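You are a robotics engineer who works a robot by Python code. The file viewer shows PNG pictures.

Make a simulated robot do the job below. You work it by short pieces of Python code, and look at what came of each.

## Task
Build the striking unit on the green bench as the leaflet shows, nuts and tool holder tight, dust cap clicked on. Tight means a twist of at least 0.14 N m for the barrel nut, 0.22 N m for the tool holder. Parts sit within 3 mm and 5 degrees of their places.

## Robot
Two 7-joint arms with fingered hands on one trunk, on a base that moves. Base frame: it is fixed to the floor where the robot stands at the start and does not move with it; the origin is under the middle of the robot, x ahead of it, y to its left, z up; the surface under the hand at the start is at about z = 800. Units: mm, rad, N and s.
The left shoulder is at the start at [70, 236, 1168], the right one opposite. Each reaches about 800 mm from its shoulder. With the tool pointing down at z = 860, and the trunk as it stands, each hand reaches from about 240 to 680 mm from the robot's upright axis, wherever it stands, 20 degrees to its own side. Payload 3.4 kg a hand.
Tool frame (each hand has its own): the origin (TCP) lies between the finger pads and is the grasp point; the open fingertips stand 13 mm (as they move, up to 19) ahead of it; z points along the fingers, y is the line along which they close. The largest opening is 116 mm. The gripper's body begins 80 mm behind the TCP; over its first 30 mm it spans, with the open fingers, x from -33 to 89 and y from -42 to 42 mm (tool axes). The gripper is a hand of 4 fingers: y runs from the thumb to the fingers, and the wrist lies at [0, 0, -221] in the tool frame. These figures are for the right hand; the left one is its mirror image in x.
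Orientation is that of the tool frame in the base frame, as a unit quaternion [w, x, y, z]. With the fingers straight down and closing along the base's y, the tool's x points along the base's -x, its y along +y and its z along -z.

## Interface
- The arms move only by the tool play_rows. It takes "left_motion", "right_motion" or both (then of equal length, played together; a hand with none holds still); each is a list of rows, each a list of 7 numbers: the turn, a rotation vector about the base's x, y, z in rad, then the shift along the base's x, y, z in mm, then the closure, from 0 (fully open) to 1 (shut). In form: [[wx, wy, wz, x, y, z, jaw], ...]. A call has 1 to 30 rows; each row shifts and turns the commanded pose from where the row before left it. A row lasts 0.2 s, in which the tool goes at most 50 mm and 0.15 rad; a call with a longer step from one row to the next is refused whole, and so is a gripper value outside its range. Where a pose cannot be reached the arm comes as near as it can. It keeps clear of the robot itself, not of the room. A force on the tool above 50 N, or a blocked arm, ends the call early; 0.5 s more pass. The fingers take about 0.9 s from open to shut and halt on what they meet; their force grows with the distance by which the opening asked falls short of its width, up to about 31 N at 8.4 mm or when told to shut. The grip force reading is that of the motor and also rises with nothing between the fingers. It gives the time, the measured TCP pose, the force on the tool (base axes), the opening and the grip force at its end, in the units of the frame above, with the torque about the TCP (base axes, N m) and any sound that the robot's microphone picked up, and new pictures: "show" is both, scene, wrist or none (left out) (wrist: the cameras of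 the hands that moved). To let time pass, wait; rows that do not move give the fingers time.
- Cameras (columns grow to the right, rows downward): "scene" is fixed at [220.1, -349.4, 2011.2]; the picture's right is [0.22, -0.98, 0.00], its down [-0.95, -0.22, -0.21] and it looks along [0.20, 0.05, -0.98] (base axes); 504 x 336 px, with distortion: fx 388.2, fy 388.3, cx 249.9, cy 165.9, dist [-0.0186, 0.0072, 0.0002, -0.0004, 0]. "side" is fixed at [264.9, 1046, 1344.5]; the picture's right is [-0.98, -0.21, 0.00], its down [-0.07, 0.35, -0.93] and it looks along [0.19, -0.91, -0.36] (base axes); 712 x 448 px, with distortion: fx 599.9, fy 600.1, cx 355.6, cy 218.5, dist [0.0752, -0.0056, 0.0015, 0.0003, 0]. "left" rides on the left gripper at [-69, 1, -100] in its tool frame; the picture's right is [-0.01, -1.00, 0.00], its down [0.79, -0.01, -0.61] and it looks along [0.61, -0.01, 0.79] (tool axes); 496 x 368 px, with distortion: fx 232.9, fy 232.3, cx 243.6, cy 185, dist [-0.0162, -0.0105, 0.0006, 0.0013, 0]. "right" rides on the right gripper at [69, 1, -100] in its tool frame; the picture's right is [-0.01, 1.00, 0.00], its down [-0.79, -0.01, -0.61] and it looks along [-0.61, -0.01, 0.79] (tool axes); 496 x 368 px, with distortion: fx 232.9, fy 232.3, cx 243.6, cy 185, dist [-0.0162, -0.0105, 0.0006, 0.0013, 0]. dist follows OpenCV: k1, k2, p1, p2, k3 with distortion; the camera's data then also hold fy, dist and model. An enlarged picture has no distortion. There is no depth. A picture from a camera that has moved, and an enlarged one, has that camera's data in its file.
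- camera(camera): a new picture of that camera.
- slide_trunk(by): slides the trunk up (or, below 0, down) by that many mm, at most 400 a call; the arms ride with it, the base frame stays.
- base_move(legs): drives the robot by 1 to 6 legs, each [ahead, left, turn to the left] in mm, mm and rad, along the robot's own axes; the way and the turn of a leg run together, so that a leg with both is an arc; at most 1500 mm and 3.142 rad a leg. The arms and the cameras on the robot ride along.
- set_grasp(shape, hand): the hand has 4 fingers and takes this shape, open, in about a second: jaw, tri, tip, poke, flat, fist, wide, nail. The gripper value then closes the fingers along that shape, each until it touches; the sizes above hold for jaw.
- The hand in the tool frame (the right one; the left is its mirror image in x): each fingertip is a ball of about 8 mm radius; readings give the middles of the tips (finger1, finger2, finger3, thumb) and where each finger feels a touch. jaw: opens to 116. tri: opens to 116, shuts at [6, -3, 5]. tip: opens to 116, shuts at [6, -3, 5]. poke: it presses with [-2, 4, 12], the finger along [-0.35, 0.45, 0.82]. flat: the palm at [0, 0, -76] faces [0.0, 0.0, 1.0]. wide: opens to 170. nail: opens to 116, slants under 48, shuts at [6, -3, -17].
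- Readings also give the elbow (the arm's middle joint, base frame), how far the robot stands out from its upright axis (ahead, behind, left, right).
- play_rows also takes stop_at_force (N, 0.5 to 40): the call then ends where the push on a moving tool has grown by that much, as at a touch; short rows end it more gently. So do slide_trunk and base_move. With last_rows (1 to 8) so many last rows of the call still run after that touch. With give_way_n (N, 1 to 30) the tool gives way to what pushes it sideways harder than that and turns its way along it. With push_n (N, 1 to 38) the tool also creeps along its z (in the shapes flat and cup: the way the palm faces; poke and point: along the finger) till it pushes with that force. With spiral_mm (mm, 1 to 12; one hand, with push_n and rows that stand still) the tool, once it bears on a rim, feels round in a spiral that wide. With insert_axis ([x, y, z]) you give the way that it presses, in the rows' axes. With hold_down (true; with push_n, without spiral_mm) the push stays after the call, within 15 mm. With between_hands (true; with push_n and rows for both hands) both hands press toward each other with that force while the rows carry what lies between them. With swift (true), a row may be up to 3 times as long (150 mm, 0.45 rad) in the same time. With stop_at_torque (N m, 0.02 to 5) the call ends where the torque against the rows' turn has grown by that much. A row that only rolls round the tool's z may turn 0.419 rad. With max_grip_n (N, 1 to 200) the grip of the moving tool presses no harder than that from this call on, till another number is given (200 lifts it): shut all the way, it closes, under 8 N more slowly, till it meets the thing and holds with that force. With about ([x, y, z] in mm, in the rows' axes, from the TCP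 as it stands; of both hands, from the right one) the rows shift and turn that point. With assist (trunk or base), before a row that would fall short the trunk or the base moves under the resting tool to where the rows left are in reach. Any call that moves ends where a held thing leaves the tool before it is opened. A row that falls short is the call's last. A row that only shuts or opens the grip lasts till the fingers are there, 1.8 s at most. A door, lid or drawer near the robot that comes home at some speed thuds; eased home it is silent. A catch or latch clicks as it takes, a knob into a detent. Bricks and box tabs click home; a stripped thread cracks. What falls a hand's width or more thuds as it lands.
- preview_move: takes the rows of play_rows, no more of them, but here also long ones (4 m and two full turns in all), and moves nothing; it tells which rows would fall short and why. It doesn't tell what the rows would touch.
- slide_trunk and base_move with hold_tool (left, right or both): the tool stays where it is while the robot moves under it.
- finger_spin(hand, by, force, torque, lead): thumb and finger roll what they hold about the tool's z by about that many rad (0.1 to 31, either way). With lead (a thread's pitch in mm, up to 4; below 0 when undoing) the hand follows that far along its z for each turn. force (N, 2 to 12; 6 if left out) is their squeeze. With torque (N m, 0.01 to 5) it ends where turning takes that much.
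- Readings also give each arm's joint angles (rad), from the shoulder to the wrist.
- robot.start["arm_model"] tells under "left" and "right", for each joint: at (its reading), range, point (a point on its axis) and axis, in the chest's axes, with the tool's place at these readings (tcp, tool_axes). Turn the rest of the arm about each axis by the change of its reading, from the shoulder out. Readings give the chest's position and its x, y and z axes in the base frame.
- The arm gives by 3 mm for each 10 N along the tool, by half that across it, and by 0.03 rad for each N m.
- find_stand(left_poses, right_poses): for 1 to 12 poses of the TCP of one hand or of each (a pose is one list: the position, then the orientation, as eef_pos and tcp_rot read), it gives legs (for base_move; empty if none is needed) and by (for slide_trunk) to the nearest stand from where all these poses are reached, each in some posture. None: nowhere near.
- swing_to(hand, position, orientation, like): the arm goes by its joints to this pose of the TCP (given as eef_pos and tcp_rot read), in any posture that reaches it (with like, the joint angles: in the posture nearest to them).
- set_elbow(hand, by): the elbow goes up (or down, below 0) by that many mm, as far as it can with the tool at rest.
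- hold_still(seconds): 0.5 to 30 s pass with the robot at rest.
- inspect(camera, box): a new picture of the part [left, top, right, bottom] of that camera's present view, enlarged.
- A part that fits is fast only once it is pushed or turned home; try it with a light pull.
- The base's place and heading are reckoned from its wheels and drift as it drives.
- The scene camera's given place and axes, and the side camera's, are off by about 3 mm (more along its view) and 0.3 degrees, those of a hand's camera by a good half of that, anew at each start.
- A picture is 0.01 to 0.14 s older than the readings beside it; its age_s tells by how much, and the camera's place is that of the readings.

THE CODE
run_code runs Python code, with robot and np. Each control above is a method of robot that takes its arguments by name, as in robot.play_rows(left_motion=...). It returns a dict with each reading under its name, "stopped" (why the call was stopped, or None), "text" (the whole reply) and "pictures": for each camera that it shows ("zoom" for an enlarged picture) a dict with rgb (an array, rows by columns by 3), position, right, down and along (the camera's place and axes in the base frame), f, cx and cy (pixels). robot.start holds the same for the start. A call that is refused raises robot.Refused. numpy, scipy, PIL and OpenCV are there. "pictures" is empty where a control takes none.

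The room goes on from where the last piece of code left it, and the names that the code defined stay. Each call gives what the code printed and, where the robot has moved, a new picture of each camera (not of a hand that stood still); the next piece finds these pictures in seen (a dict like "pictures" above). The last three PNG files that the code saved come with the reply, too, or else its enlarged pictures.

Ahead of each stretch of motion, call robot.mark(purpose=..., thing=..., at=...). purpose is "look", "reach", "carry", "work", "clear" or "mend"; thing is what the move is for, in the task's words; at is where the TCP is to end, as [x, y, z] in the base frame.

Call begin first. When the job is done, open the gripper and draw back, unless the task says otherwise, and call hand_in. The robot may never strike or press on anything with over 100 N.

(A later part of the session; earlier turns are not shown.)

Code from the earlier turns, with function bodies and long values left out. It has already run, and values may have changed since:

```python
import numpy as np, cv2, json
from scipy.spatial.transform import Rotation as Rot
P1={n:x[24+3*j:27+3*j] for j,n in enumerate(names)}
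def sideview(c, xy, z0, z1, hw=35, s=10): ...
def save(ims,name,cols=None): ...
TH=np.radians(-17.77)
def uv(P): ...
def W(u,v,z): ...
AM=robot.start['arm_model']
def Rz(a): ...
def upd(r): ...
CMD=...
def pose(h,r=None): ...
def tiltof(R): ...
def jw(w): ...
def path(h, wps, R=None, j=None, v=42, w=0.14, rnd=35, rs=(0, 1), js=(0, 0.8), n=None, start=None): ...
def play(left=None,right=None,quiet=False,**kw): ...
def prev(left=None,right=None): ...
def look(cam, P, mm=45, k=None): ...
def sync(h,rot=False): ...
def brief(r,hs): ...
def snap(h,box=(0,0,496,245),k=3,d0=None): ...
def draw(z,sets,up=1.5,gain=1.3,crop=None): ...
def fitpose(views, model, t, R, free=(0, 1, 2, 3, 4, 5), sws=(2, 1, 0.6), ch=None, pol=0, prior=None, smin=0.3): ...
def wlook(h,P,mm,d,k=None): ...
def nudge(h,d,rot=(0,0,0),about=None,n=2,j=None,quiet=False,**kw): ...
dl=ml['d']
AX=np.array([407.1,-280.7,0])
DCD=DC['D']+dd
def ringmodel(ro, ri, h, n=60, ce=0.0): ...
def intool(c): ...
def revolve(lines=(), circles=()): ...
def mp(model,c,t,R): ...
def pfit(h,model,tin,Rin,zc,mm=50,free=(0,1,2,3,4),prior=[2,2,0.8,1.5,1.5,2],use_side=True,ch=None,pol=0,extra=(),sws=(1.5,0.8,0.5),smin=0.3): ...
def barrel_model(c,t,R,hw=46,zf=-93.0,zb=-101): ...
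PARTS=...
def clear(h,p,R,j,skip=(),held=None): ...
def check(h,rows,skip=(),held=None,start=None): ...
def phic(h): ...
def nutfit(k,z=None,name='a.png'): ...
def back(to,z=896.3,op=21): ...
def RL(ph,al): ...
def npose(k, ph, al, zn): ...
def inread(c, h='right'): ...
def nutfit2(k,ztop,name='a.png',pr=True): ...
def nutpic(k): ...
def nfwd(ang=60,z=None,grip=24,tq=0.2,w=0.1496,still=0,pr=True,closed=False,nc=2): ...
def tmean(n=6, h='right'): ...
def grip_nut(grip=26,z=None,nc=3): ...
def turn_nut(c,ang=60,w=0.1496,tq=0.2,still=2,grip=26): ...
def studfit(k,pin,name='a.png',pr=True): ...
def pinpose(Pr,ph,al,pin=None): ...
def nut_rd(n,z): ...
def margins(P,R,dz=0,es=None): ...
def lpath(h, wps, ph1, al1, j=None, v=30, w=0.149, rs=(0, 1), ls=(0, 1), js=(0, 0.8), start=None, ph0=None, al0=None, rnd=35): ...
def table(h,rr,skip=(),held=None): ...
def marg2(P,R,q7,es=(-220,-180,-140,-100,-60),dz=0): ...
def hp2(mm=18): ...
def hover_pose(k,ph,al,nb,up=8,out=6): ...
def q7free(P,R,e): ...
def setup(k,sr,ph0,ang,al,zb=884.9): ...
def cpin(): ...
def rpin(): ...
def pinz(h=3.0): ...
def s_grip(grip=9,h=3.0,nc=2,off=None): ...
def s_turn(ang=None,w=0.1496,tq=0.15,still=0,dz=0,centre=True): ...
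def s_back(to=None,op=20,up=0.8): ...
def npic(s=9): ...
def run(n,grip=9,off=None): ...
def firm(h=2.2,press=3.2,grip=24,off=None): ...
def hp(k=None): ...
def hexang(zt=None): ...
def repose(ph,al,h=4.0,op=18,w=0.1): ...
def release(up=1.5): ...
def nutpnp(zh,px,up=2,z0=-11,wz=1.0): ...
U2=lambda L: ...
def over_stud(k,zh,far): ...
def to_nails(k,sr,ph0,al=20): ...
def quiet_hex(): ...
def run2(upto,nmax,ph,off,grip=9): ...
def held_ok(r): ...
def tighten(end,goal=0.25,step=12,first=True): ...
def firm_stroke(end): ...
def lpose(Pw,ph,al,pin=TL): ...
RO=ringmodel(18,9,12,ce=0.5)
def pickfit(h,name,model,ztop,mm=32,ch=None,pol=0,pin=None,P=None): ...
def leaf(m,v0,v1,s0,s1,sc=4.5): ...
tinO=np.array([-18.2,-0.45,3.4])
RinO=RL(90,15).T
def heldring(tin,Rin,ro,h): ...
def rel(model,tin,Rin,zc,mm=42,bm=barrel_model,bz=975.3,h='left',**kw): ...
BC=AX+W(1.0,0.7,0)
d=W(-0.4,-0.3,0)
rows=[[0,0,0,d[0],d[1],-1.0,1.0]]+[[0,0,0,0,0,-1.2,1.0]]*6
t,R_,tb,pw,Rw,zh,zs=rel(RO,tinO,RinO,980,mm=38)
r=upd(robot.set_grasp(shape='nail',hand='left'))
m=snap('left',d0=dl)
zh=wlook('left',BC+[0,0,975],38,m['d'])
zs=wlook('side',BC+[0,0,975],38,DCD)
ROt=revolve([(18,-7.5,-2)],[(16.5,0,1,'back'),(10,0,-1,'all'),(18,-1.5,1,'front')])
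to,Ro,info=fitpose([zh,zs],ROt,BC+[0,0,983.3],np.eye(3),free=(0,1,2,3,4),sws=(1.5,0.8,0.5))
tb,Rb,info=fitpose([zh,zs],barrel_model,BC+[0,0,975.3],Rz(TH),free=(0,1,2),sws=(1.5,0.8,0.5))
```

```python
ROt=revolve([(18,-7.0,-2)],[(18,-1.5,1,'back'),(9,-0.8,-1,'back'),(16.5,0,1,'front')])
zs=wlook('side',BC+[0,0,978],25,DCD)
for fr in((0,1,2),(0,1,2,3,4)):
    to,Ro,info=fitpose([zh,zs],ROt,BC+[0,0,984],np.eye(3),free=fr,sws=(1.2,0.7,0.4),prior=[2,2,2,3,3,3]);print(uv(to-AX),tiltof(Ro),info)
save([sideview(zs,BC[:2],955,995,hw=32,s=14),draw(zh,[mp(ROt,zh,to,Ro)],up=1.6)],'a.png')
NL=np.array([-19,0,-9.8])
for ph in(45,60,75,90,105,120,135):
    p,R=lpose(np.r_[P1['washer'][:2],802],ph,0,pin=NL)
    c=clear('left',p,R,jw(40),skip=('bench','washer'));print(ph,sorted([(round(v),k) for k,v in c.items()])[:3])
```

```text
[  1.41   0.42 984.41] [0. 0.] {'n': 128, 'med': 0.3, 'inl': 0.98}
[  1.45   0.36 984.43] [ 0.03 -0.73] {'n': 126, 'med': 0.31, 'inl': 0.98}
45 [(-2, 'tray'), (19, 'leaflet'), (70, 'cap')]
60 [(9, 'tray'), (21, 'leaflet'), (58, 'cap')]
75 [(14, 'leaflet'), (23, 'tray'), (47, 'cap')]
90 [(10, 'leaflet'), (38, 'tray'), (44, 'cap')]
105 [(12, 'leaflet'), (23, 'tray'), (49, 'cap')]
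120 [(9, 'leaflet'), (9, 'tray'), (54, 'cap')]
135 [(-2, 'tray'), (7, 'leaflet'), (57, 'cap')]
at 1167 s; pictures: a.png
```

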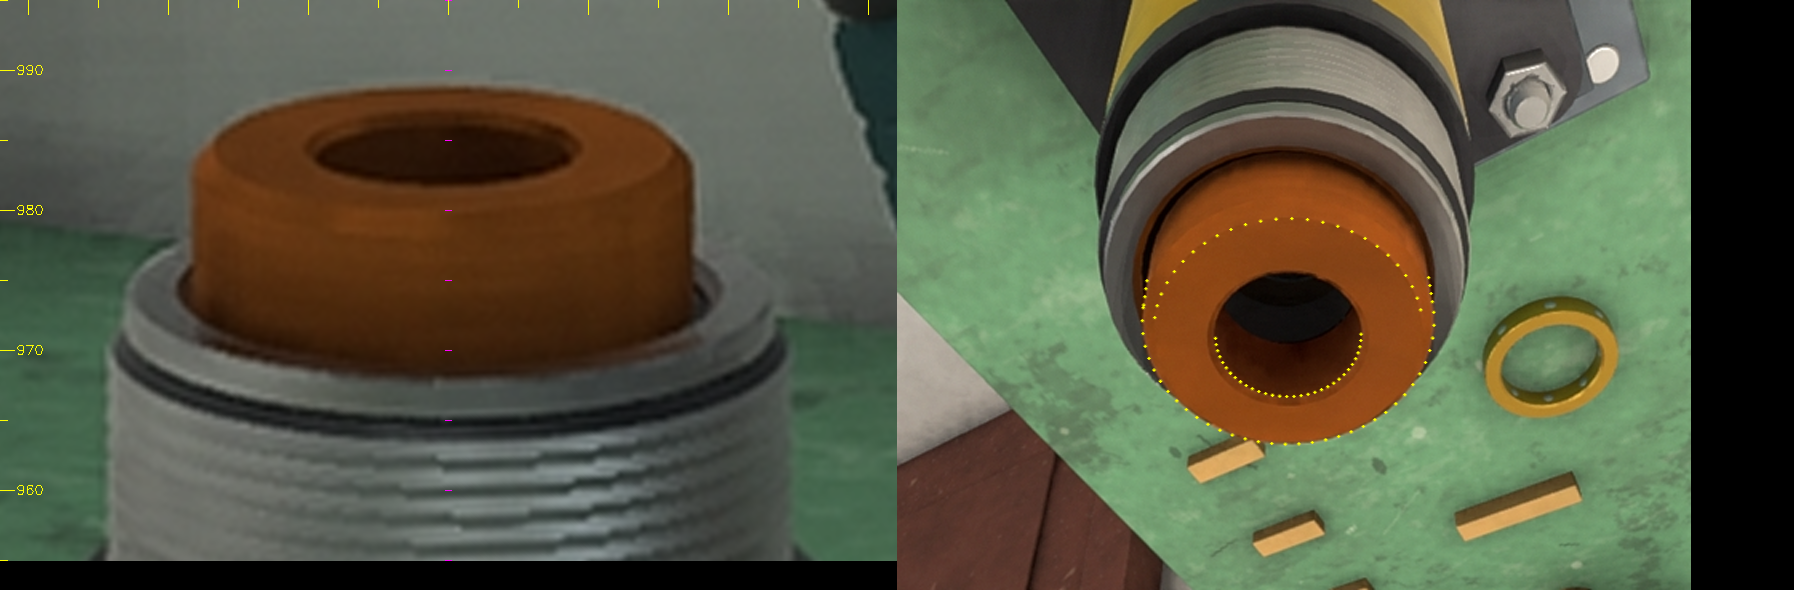

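```python
TOWER=[(27,954),(24.3,975.5),(18,984.5)];OC=to.copy()
pW,RW=lpose(np.r_[P1['washer'][:2],802+16],70,0,pin=NL)
p0=CMD['left']['p']
wps=[p0+W(5,70,18),W(525,130,950),pW+W(-12,8,40),pW]
rowsW=lpath('left',wps,70,0,j=jw(37),v=40,rs=(0.1,0.8),ls=(0.2,0.85),js=(0.12,0.7),rnd=60)
check('left',rowsW);table('left',rowsW);prev(left=rowsW)
pT,RT=lpose(OC+[0,0,4],70,0,pin=NL)
print(robot.preview_move(left_motion=[list(map(float,np.r_[Rot.from_matrix(RT@CMD['left']['R'].T).as_rotvec(),pT-p0,0.7]))])['text'][:300])
print(AM['left']['range'])
```

```text
left 13 rows; nearest [('leaflet', (13.6, 11)), ('washer', (14.0, 13)), ('bench', (14.9, 13)), ('tray', (24.4, 13))] wrist dist 290 455
1 [ 468. -143. 1010.] phi 60 wd 337 [(38, 'tower'), (104, 'studs'), (112, 'base')]
2 [ 472. -104. 1016.] phi 60 wd 315 [(36, 'tower'), (111, 'studs'), (117, 'leaflet')]
3 [ 478.  -65. 1013.] phi 62 wd 300 [(44, 'tower'), (112, 'studs'), (114, 'leaflet')]
4 [ 487.  -27. 1003.] phi 63 wd 292 [(66, 'tower'), (106, 'leaflet'), (111, 'studs')]
5 [496.  10. 991.] phi 64 wd 290 [(97, 'leaflet'), (99, 'tower'), (120, 'base')]
6 [505.  46. 978.] phi 65 wd 292 [(88, 'leaflet'), (128, 'sleeve'), (131, 'pstand')]
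7 [514.  83. 966.] phi 66 wd 299 [(78, 'leaflet'), (119, 'pstand'), (122, 'sleeve')]
8 [527. 115. 947.] phi 68 wd 315 [(68, 'leaflet'), (112, 'pstand'), (120, 'cap')]
9 [546. 138. 921.] phi 69 wd 341 [(46, 'leaflet'), (117, 'cap'), (119, 'pstand')]
10 [568. 151. 890.] phi 70 wd 373 [(19, 'leaflet'), (85, 'tray'), (92, 'cap')]
11 [589. 159. 858.] phi 70 wd 407 [(18, 'leaflet'), (52, 'tray'), (64, 'washer')]
12 [607. 161. 822.] phi 70 wd 441 [(26, 'leaflet'), (28, 'washer'), (29, 'tray')]
13 [612. 158. 806.] phi 70 wd 455 [(14, 'washer'), (15, 'bench'), (22, 'leaflet')]
preview: ['every row is in reach']
every row is in reach
left fingertips at the last pose, as now bent (base frame): [[355.0, -243.0, 970.0], [332.0, -273.0, 970.0], [435.0, -352.0, 970.0], [459.0, -323.0, 970.0]]
[[-1.15192, 2.96706], [-0.40143, 2.56563], [-2.56563, 2.56563], [0.03491, 2.51327], [-2.86234, 2.86234], [-2.00713, 2.00713], [-3.00197, 3.00197]]
at 1167 s; pictures: scene, side
```

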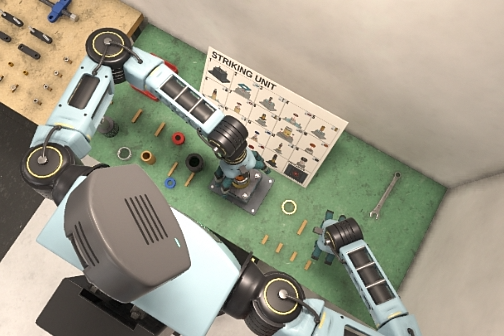

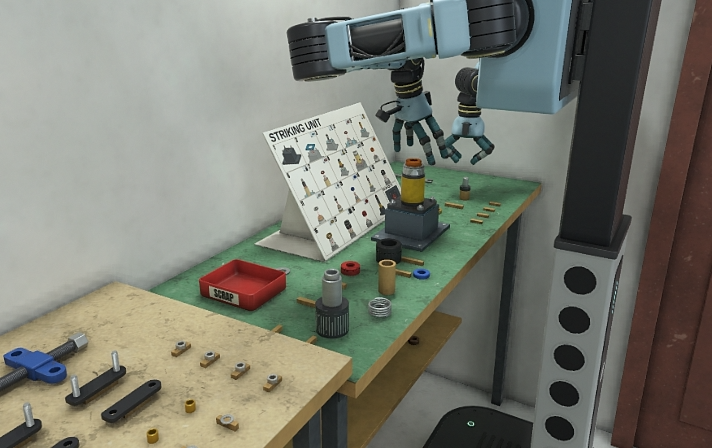

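```python
wps=[p0+W(5,70,18),W(522,142,950),pW+W(-14,14,42),pW]
rowsW=lpath('left',wps,70,0,j=jw(37),v=40,rs=(0.1,0.8),ls=(0.2,0.85),js=(0.12,0.7),rnd=60)
check('left',rowsW)
robot.mark(purpose='reach',thing='washer',at=[float(a) for a in pW-[0,0,16]])
r=play(left=rowsW,max_grip_n=5)
RWs=ringmodel(17,8.75,3,ce=0.4)
t,off=pickfit('left','washer',RWs,805,pin=NL)
```

```text
left 14 rows; nearest [('washer', (14.0, 14)), ('bench', (14.9, 14)), ('leaflet', (21.4, 12)), ('tray', (24.4, 14))] wrist dist 288 455
left t 1170.4 p [630.8 -33.3 804.6] d_cmd [-0.4   2.96 -1.46] yaw 52.46 tilt [0.05 0.15] F [0.4, -0.5, -0.1] T [-0.02, 0.0, 0.0] w 36.3 g 0.0
   tips [[-19.2, 24.6, -17.1], [18.6, 24.4, -16.8], [18.9, -26.2, -15.7], [-19.1, -24.8, -17.0]] touch None q [1.148, 0.887, -1.874, 1.557, -1.887, 0.953, 0.466] elb uv [ 421.23  317.72 1209.9 ]
reg 26 dp [-2.36  0.32  0.36] dr [-0.01  0.1   0.28] res 0.28 sd [0.13 0.14 0.07]
part uv [617.8 179.5 805. ] {'n': 110, 'med': 0.57, 'inl': 0.69} pw-read [-0.05  1.21  3.75]
part-pin uv [  1.06  -0.35 -13.2 ]
at 1170 s; pictures: scene, left, side, a.png
```

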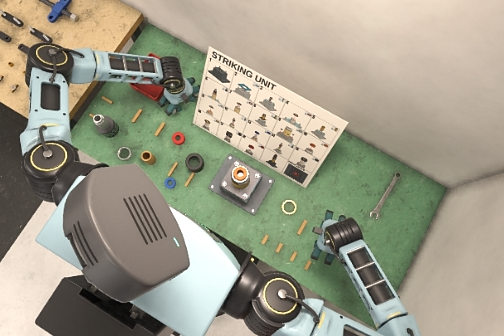

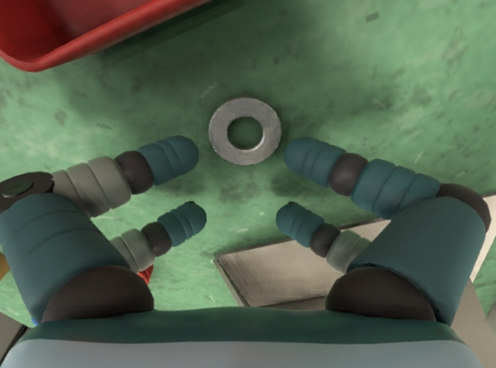

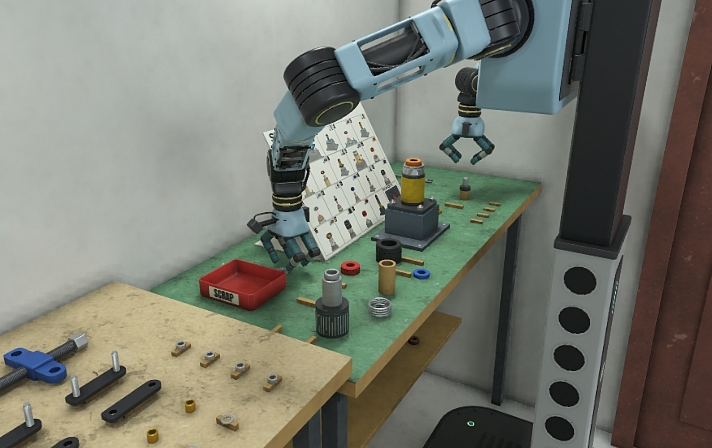

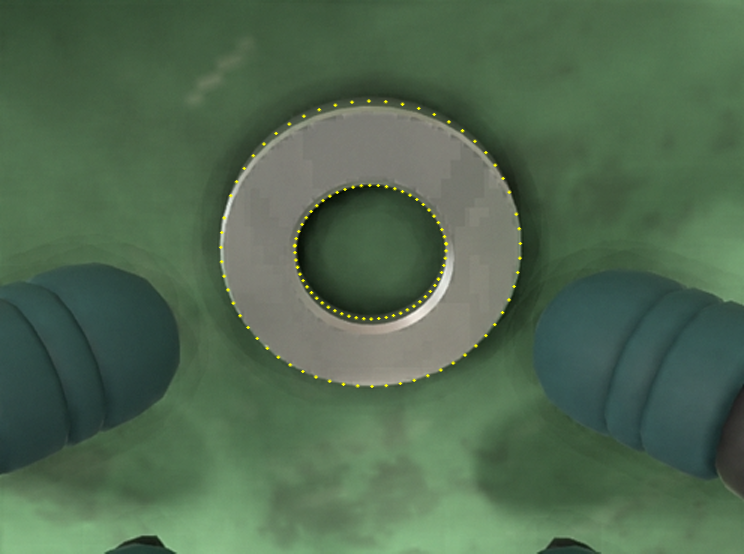

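```python
res=pose('left')[0]-CMD['left']['p']
d=off.copy();d[2]=-12;d+=0.6*res
r=nudge('left',d,n=3,max_grip_n=5)
t,off=pickfit('left','washer',RWs,805,pin=NL);print('in tool',pose('left')[1].T@off)
```

```text
left t 1171.3 p [630.5 -34.5 792.2] d_cmd [-1.37  0.64 -0.98] yaw 52.46 tilt [0.1  0.05] F [1.4, 0.3, 2.5] T [-0.04, 0.02, 0.02] w 36.3 g 0.1
   tips [[-19.2, 24.6, -17.1], [18.6, 24.4, -16.8], [18.7, -24.8, -17.1], [-19.1, -24.8, -17.0]] touch [[-18.4, 24.2, -7.0], [19.1, 23.8, -7.2], [19.0, -24.2, -7.2], None] q [1.122, 0.862, -1.874, 1.513, -1.888, 0.925, 0.456] elb uv [ 424.25  313.86 1203.9 ]
   moved uv [  0.08  -1.23 -12.4 ] asked [  0.29   1.27 -12.87]
reg 19 dp [-1.51  1.27  0.27] dr [-0.07  0.1   0.25] res 0.35 sd [0.14 0.17 0.09]
part uv [617.76 179.43 805.  ] {'n': 106, 'med': 0.63, 'inl': 0.73} pw-read [1.27 2.35 3.5 ]
part-pin uv [ 0.05 -0.68 -0.54]
in tool [ 0.62 -0.28  0.54]
at 1171 s; pictures: scene, left, side, a.png
```

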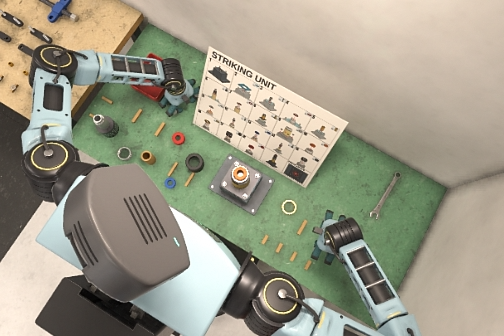

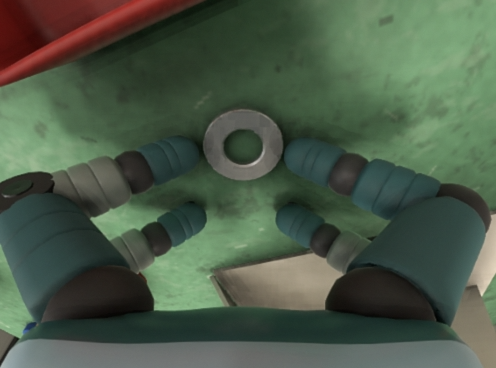

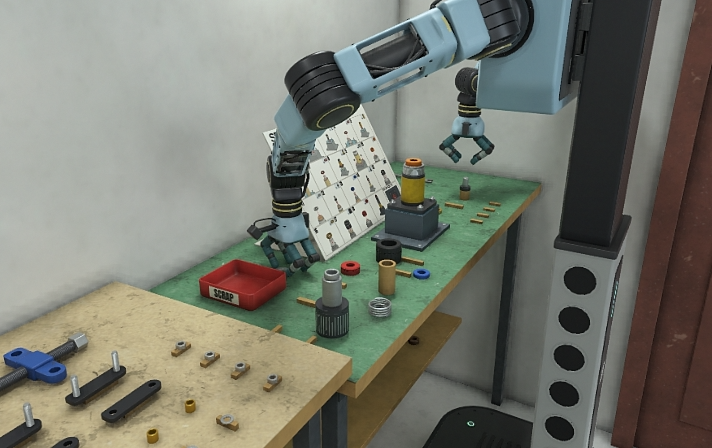

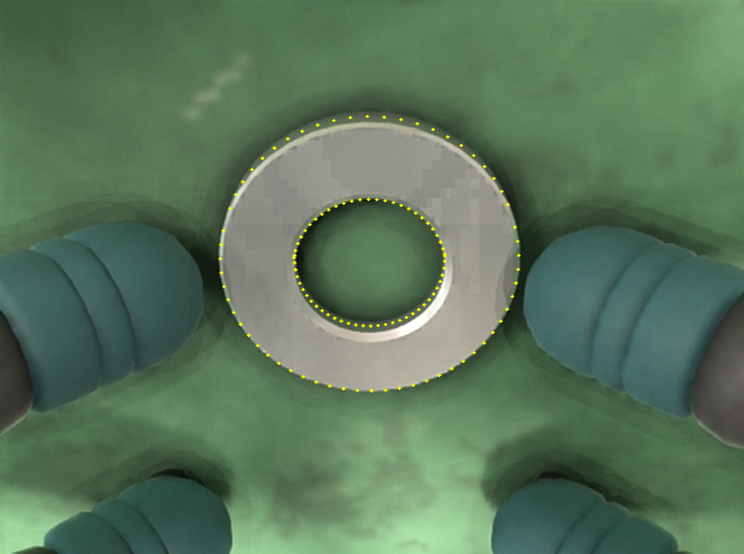

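```python
r=play(left=[[0,0,0,0,0,0,1.0]]*6,push_n=3,max_grip_n=5);sync('left')
if r['left_grasp_force']>3.5:
    PARTS.pop('washer',None)
    robot.mark(purpose='carry',thing='washer',at=[float(a) for a in lpose(OC+[0,0,1],70,0,pin=np.array([-19,0,-8]))[0]])
    r=play(left=[[0,0,0,0,0,z,1.0] for z in(1,3,8,8)],max_grip_n=5)
    t,R_,zh,zs,pw,Rw=pfit('left',RWs,np.array([-19,0,-11.]),RL(70,0).T,pose('left')[0][2]+12,mm=30,prior=[2,2,2,4,4,2])
    save([draw(zh,[mp(RWs,zh,t,R_)],up=1.3),draw(zs,[mp(RWs,zs,t,R_)],up=1.3)],'a.png')
```

```text
left_mean force: [-0.25, 0.14, 2.2]
right_mean force: [-0.19, -0.19, -0.07]
left t 1173.2 p [631.1 -33.7 791.5] d_cmd [-0.77  1.44 -1.68] yaw 52.46 tilt [0.21 0.1 ] F [-0.4, 0.8, 3.8] T [0.07, -0.07, -0.02] w 16.6 g 5.4
   tips [[-19.0, 18.4, -18.5], [19.4, 6.2, -18.1], [19.4, -7.3, -17.3], [-18.4, -18.6, -19.6]] touch [[-17.9, 16.0, -12.1], None, None, [-19.2, -16.8, -11.7]] q [1.121, 0.86, -1.876, 1.508, -1.89, 0.923, 0.456] elb uv [ 424.49  309.52 1203.9 ]
left t 1174.6 p [632.4 -33.3 810.4] d_cmd [ 1.3  0.4 -1.1] yaw 52.46 tilt [0.1  0.05] F [-0.3, -0.3, -1.0] T [0.0, 0.02, -0.02] w 14.5 g 4.9
   tips [[-18.8, 18.5, -17.6], [19.4, 6.2, -18.1], [19.4, -7.3, -17.3], [-18.9, -19.2, -18.0]] touch [[-15.5, 15.6, -9.1], None, None, [-21.5, -17.2, -8.6]] q [1.152, 0.899, -1.864, 1.571, -1.888, 0.962, 0.464] elb uv [ 420.11  316.62 1211.3 ]
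reg 31 dp [-0.43  0.33  0.3 ] dr [-0.18  0.02  0.21] res 0.23 sd [0.15 0.25 0.09]
top [144.66 323.68 823.06] tilt uv [-2.95  4.01] {'n': 149, 'med': 0.56, 'inl': 0.64} in tool [-18.89   0.04 -10.27]
at 1175 s; pictures: scene, left, side, a.png
```

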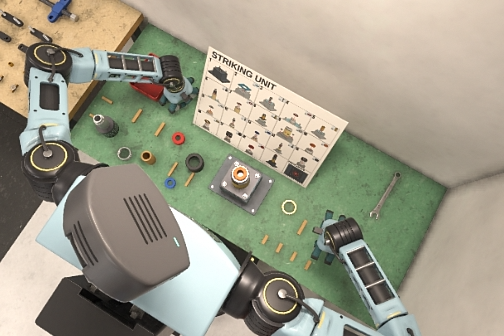

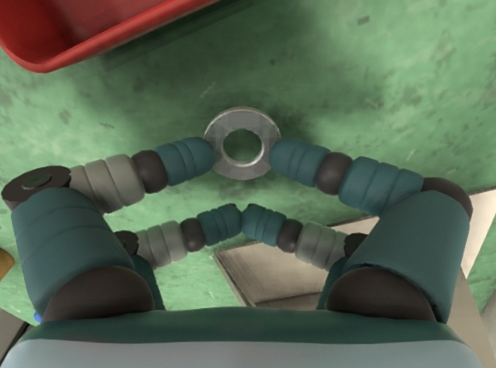

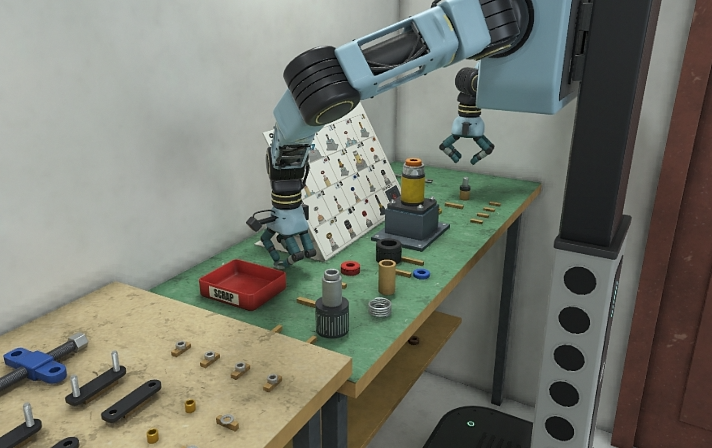

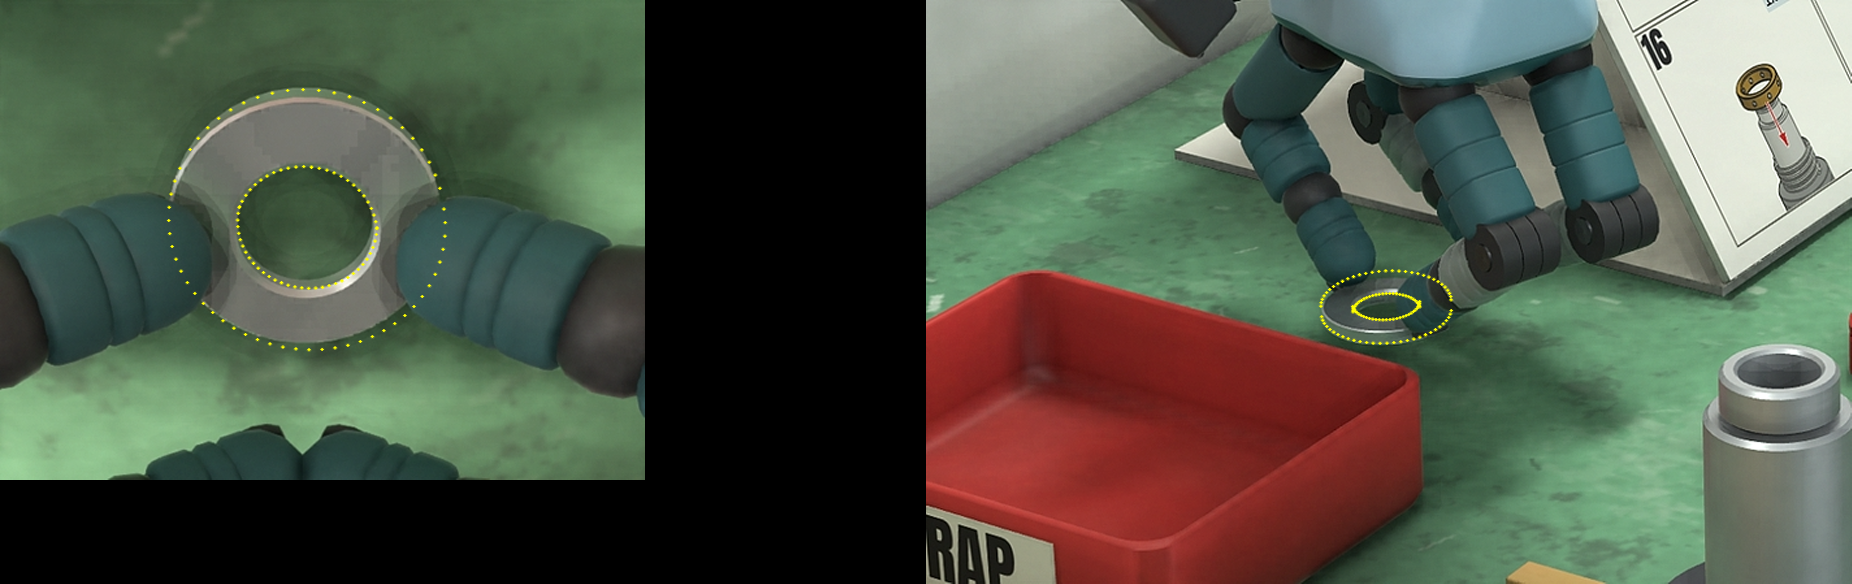

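```python
zA=intool(look('left',pose('left')[0]+pose('left')[1]@[-19,0,-10],28))
rows=path('left',[CMD['left']['p']+W(-32,4,14)],n=4)
r=play(left=rows,max_grip_n=5)
zB=intool(look('left',pose('left')[0]+pose('left')[1]@[-19,0,-10],28))
RW2=revolve([],[(16.4,0,1,'front'),(17,-0.5,1,'back'),(9.6,0,-1,'back'),(8.75,-0.8,-1,'front')])
Rt=np.diag([1,-1,-1.]);out=[]
for z in(zA,zB):
    t,R_,info=fitpose([z],RW2,[-19,0,-10.3],Rt,free=(0,1,2,3,4),sws=(1.2,0.6,0.4),prior=[2,2,1,4,4,2]);print(t,np.degrees(R_[:2,2]),info);out.append(draw(z,[mp(RW2,z,t,R_)],up=1.8))
save(out,'a.png')
```

```text
left t 1175.8 p [602.3 -20.5 825.7] d_cmd [ 0.45 -0.38  0.2 ] yaw 52.46 tilt [ 0.2  -0.15] F [0.5, 0.0, -1.1] T [0.02, -0.02, -0.02] w 14.5 g 4.8
   tips [[-18.8, 18.5, -17.6], [19.4, 6.2, -18.1], [19.4, -7.3, -17.3], [-18.9, -19.2, -18.0]] touch [[-15.7, 15.9, -9.4], None, None, [-21.7, -17.7, -9.5]] q [1.164, 1.011, -1.876, 1.747, -1.958, 0.986, 0.543] elb uv [ 399.05  338.75 1223.2 ]
[-17.44   0.07  -7.12] [-2.13 -0.96] {'n': 98, 'med': 0.4, 'inl': 0.71}
[-18.16   0.11  -8.  ] [-1.93 -0.08] {'n': 98, 'med': 0.42, 'inl': 0.79}
at 1176 s; pictures: scene, left, side, a.png
```

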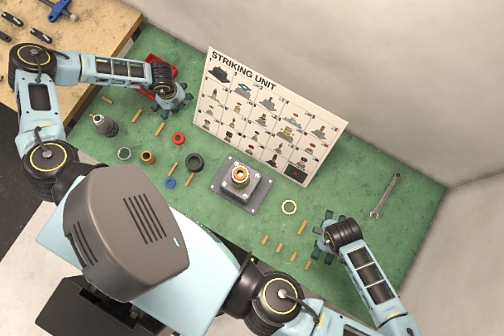

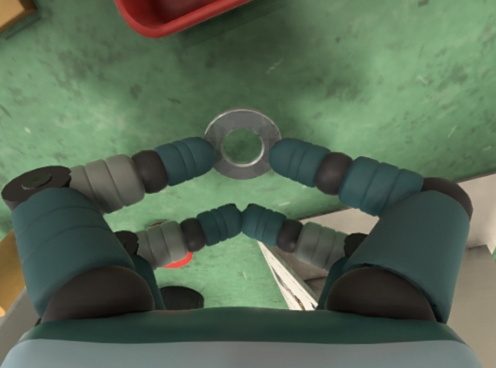

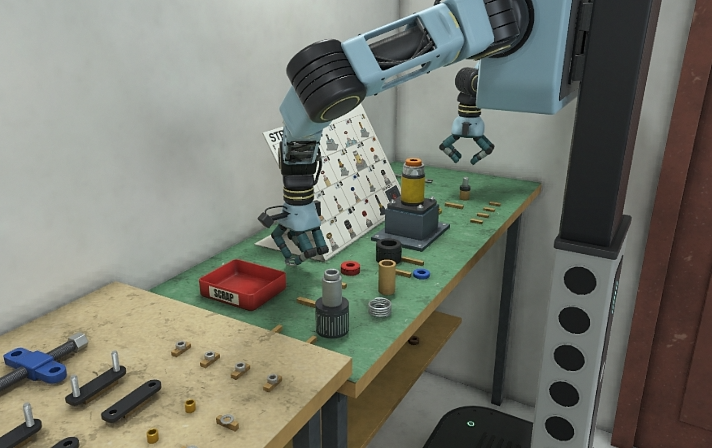

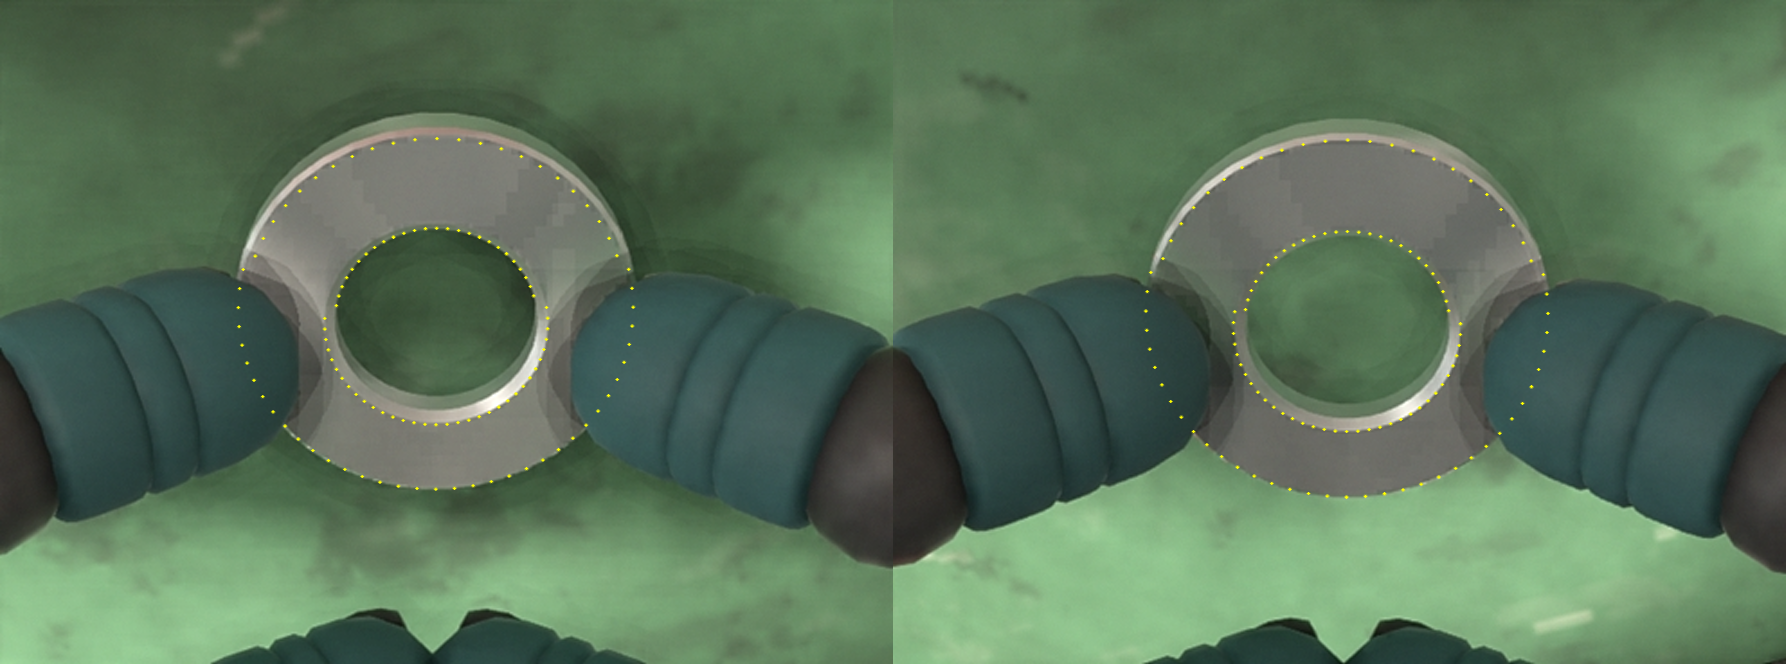

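```python
tinW=np.array([-18.8,0.05,-9.5]);RinW=RL(70,0).T
p1,R1=lpose(OC+[0,0,3+8],70,0,pin=tinW)
wps=[W(515,125,950),p1+W(5,70,22),p1]
rows=lpath('left',wps,70,0,v=34,rnd=60)
if check('left',rows,held=heldring(tinW,RinW,17,4))[0]>4 and prev(left=rows):
    r=play(left=rows,max_grip_n=5)
    def om(c,t,R): return revolve([(18,-7.0,-2)],[(18,-1.5,1,'back'),(16.5,0,1,'front')])(c,t,R)
    t,R_,zh,zs,pw,Rw=pfit('left',RWs,tinW,RinW,985,mm=36,prior=[2,2,2,4,4,2])
    tb,Rb,info=fitpose([zh,zs],barrel_model,BC+[0,0,974.7],Rz(TH),free=(0,1,2),sws=(1.5,0.8,0.5));print('base',uv(tb-AX),info,'part-base',uv(t-tb))
    save([draw(zh,[mp(RWs,zh,t,R_),mp(barrel_model,zh,tb,Rb)],up=1.6),draw(zs,[mp(RWs,zs,t,R_),mp(barrel_model,zs,tb,Rb)],up=1.3)],'a.png')
```

```text
left 14 rows; nearest [('tower', (6.9, 14)), ('leaflet', (19.2, 2)), ('tray', (29.7, 1)), ('bench', (37.5, 1))] wrist dist 283 410
preview: ['every row is in reach']
left t 1179.1 p [ 396.8 -300.3  982.9] d_cmd [ 1.01 -1.68 -0.71] yaw 52.46 tilt [0.15 0.2 ] F [-0.5, -0.2, -0.5] T [-0.01, -0.01, -0.04] w 14.4 g 4.8
   tips [[-19.0, 18.7, -18.2], [19.4, 6.2, -18.1], [18.6, -6.5, -18.0], [-19.9, -18.0, -18.3]] touch [[-16.9, 15.9, -8.8], None, None, [-17.8, -17.5, -10.6]] q [1.323, 0.155, -1.681, 1.96, -1.857, 1.532, 1.477] elb uv [ 517.23  139.09 1225.7 ]
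reg 79 dp [0.56 1.81 0.27] dr [-0.15  0.05  0.28] res 0.09 sd [0.08 0.07 0.06]
top [  2.54  -1.53 995.34] tilt uv [-1.61  0.43] {'n': 163, 'med': 0.55, 'inl': 0.71} in tool [-18.76   0.27  -9.38]
base [  0.88   0.83 974.42] {'n': 197, 'med': 0.35, 'inl': 0.8} part-base [ 1.66 -2.36 20.91]
at 1179 s; pictures: scene, left, side, a.png
```

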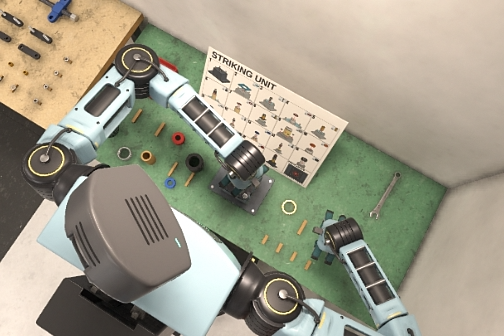

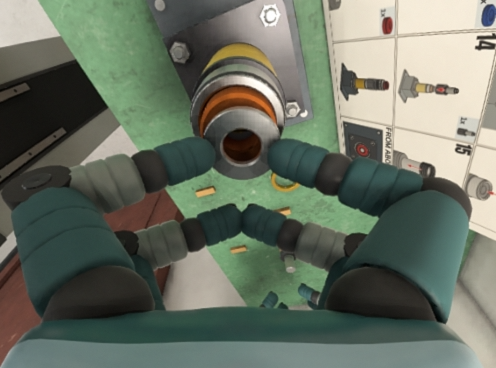

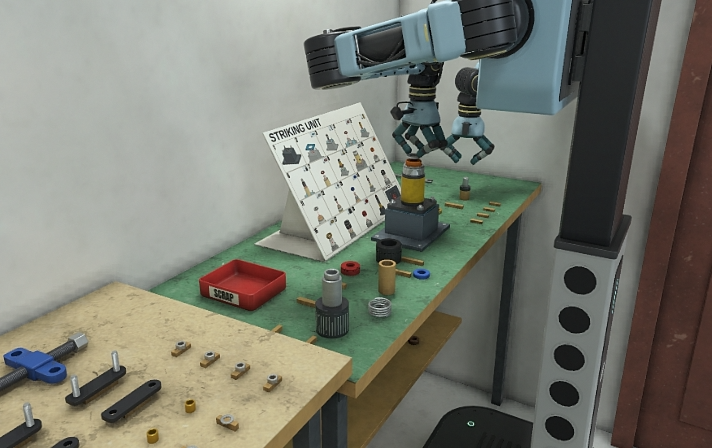

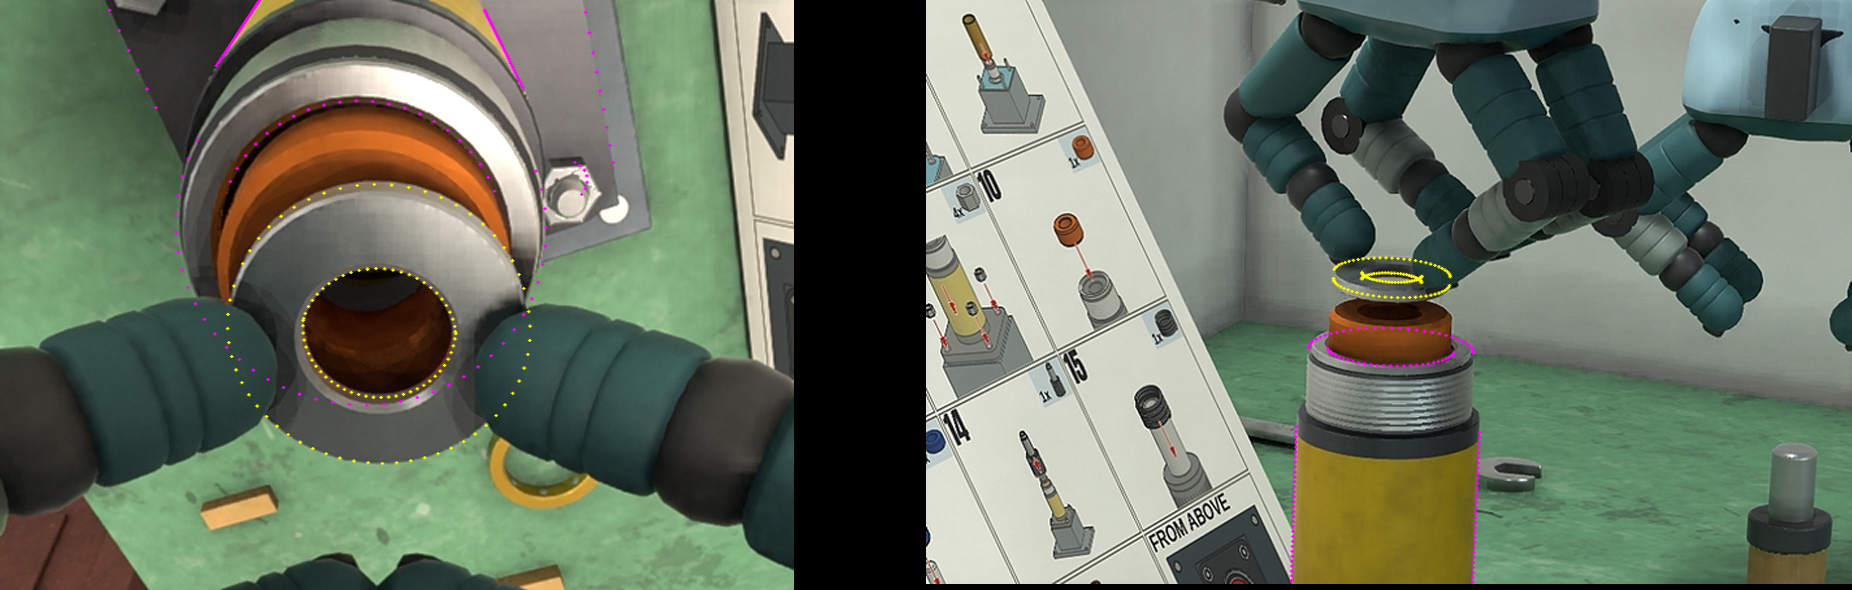

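```python
res=pose('left')[0]-CMD['left']['p']
d=tb+W(0.2,-0.2,0)-t+0.4*res;d[2]=-5.5
r=nudge('left',d,n=3,max_grip_n=5)
t,R_,tb,pw,Rw,zh,zs=rel(RWs,tinW,RinW,985,mm=34,bz=974.6,prior=[2,2,2,4,4,2])
```

```text
left t 1180.9 p [ 395.3 -298.3  977.6] d_cmd [-0.16 -1.51 -0.51] yaw 52.46 tilt [0.1  0.05] F [-0.2, 0.7, 0.4] T [0.03, -0.01, 0.01] w 13.6 g 4.9
   tips [[-19.2, 18.0, -18.0], [19.4, 6.2, -18.1], [18.6, -6.5, -18.0], [-18.4, -19.1, -17.1]] touch [[-16.9, 15.7, -9.1], None, None, [-18.2, -17.4, -9.0]] q [1.314, 0.162, -1.693, 1.967, -1.871, 1.522, 1.478] elb uv [ 516.34  138.91 1224.3 ]
   moved uv [-2.04  1.45 -5.3 ] asked [-0.87  1.65 -5.5 ]
reg 81 dp [-0.6   1.59 -0.27] dr [-0.18  0.06  0.23] res 0.10 sd [0.09 0.07 0.06]
top [  2.18   0.54 989.86] tilt uv [2.  0.4] {'n': 155, 'med': 0.51, 'inl': 0.74} in tool [-19.18  -0.74  -9.34]
base [  0.84   0.93 974.47] {'n': 171, 'med': 0.4, 'inl': 0.77} part-base [ 1.35 -0.38 15.39]
at 1181 s; pictures: scene, left, side, a.png
```

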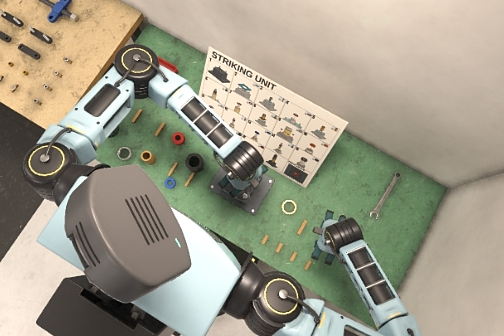

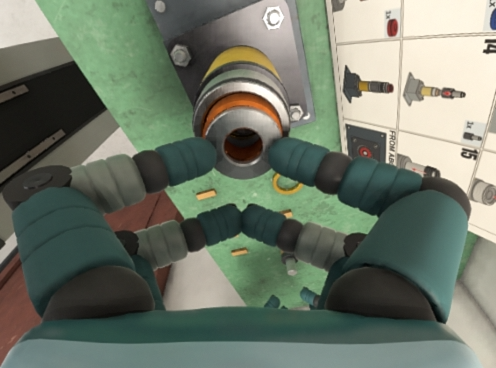

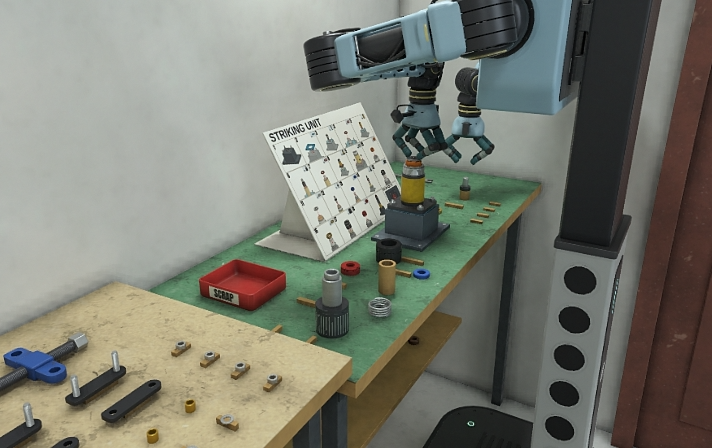

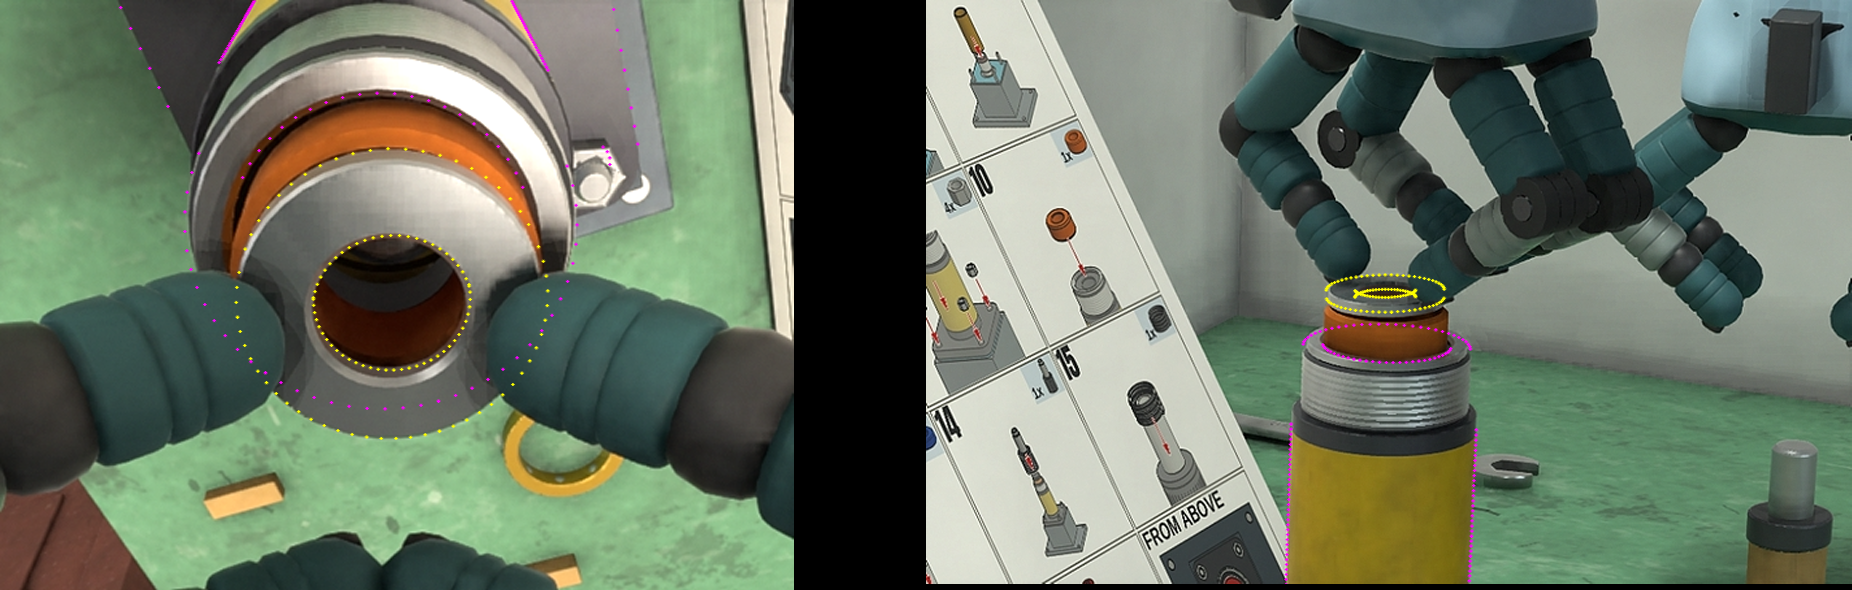

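```python
d=W(-1.15,0.15,0)
r=play(left=[[0,0,0,d[0],d[1],-0.6,1.0],[0,0,0,0,0,-1.1,1.0],[0,0,0,0,0,-1.0,1.0]],max_grip_n=5)
t,R_,tb,pw,Rw,zh,zs=rel(RWs,tinW,RinW,985,mm=34,bz=974.6,prior=[2,2,2,4,4,2])
```

```text
left t 1181.8 p [ 393.4 -296.8  976.8] d_cmd [-1.01 -0.51  1.39] yaw 52.46 tilt [0.21 0.1 ] F [-0.8, -1.1, 3.4] T [0.08, -0.04, -0.01] w 13.6 g 5.2
   tips [[-18.8, 19.2, -18.2], [19.4, 6.2, -18.1], [18.6, -6.5, -18.0], [-19.6, -17.9, -18.0]] touch [[-16.6, 16.1, -9.7], None, None, [-17.7, -16.3, -10.2]] q [1.312, 0.164, -1.696, 1.969, -1.876, 1.52, 1.48] elb uv [ 514.91  138.45 1223.9 ]
reg 80 dp [ 0.09  1.09 -1.41] dr [-0.11  0.08  0.16] res 0.11 sd [0.1  0.08 0.07]
top [  0.8    1.29 988.47] tilt uv [0.39 0.16] {'n': 153, 'med': 0.4, 'inl': 0.81} in tool [-19.05  -0.05  -9.61]
base [  0.89   0.89 974.59] {'n': 174, 'med': 0.32, 'inl': 0.8} part-base [-0.09  0.4  13.88]
at 1182 s; pictures: scene, side, a.png
```

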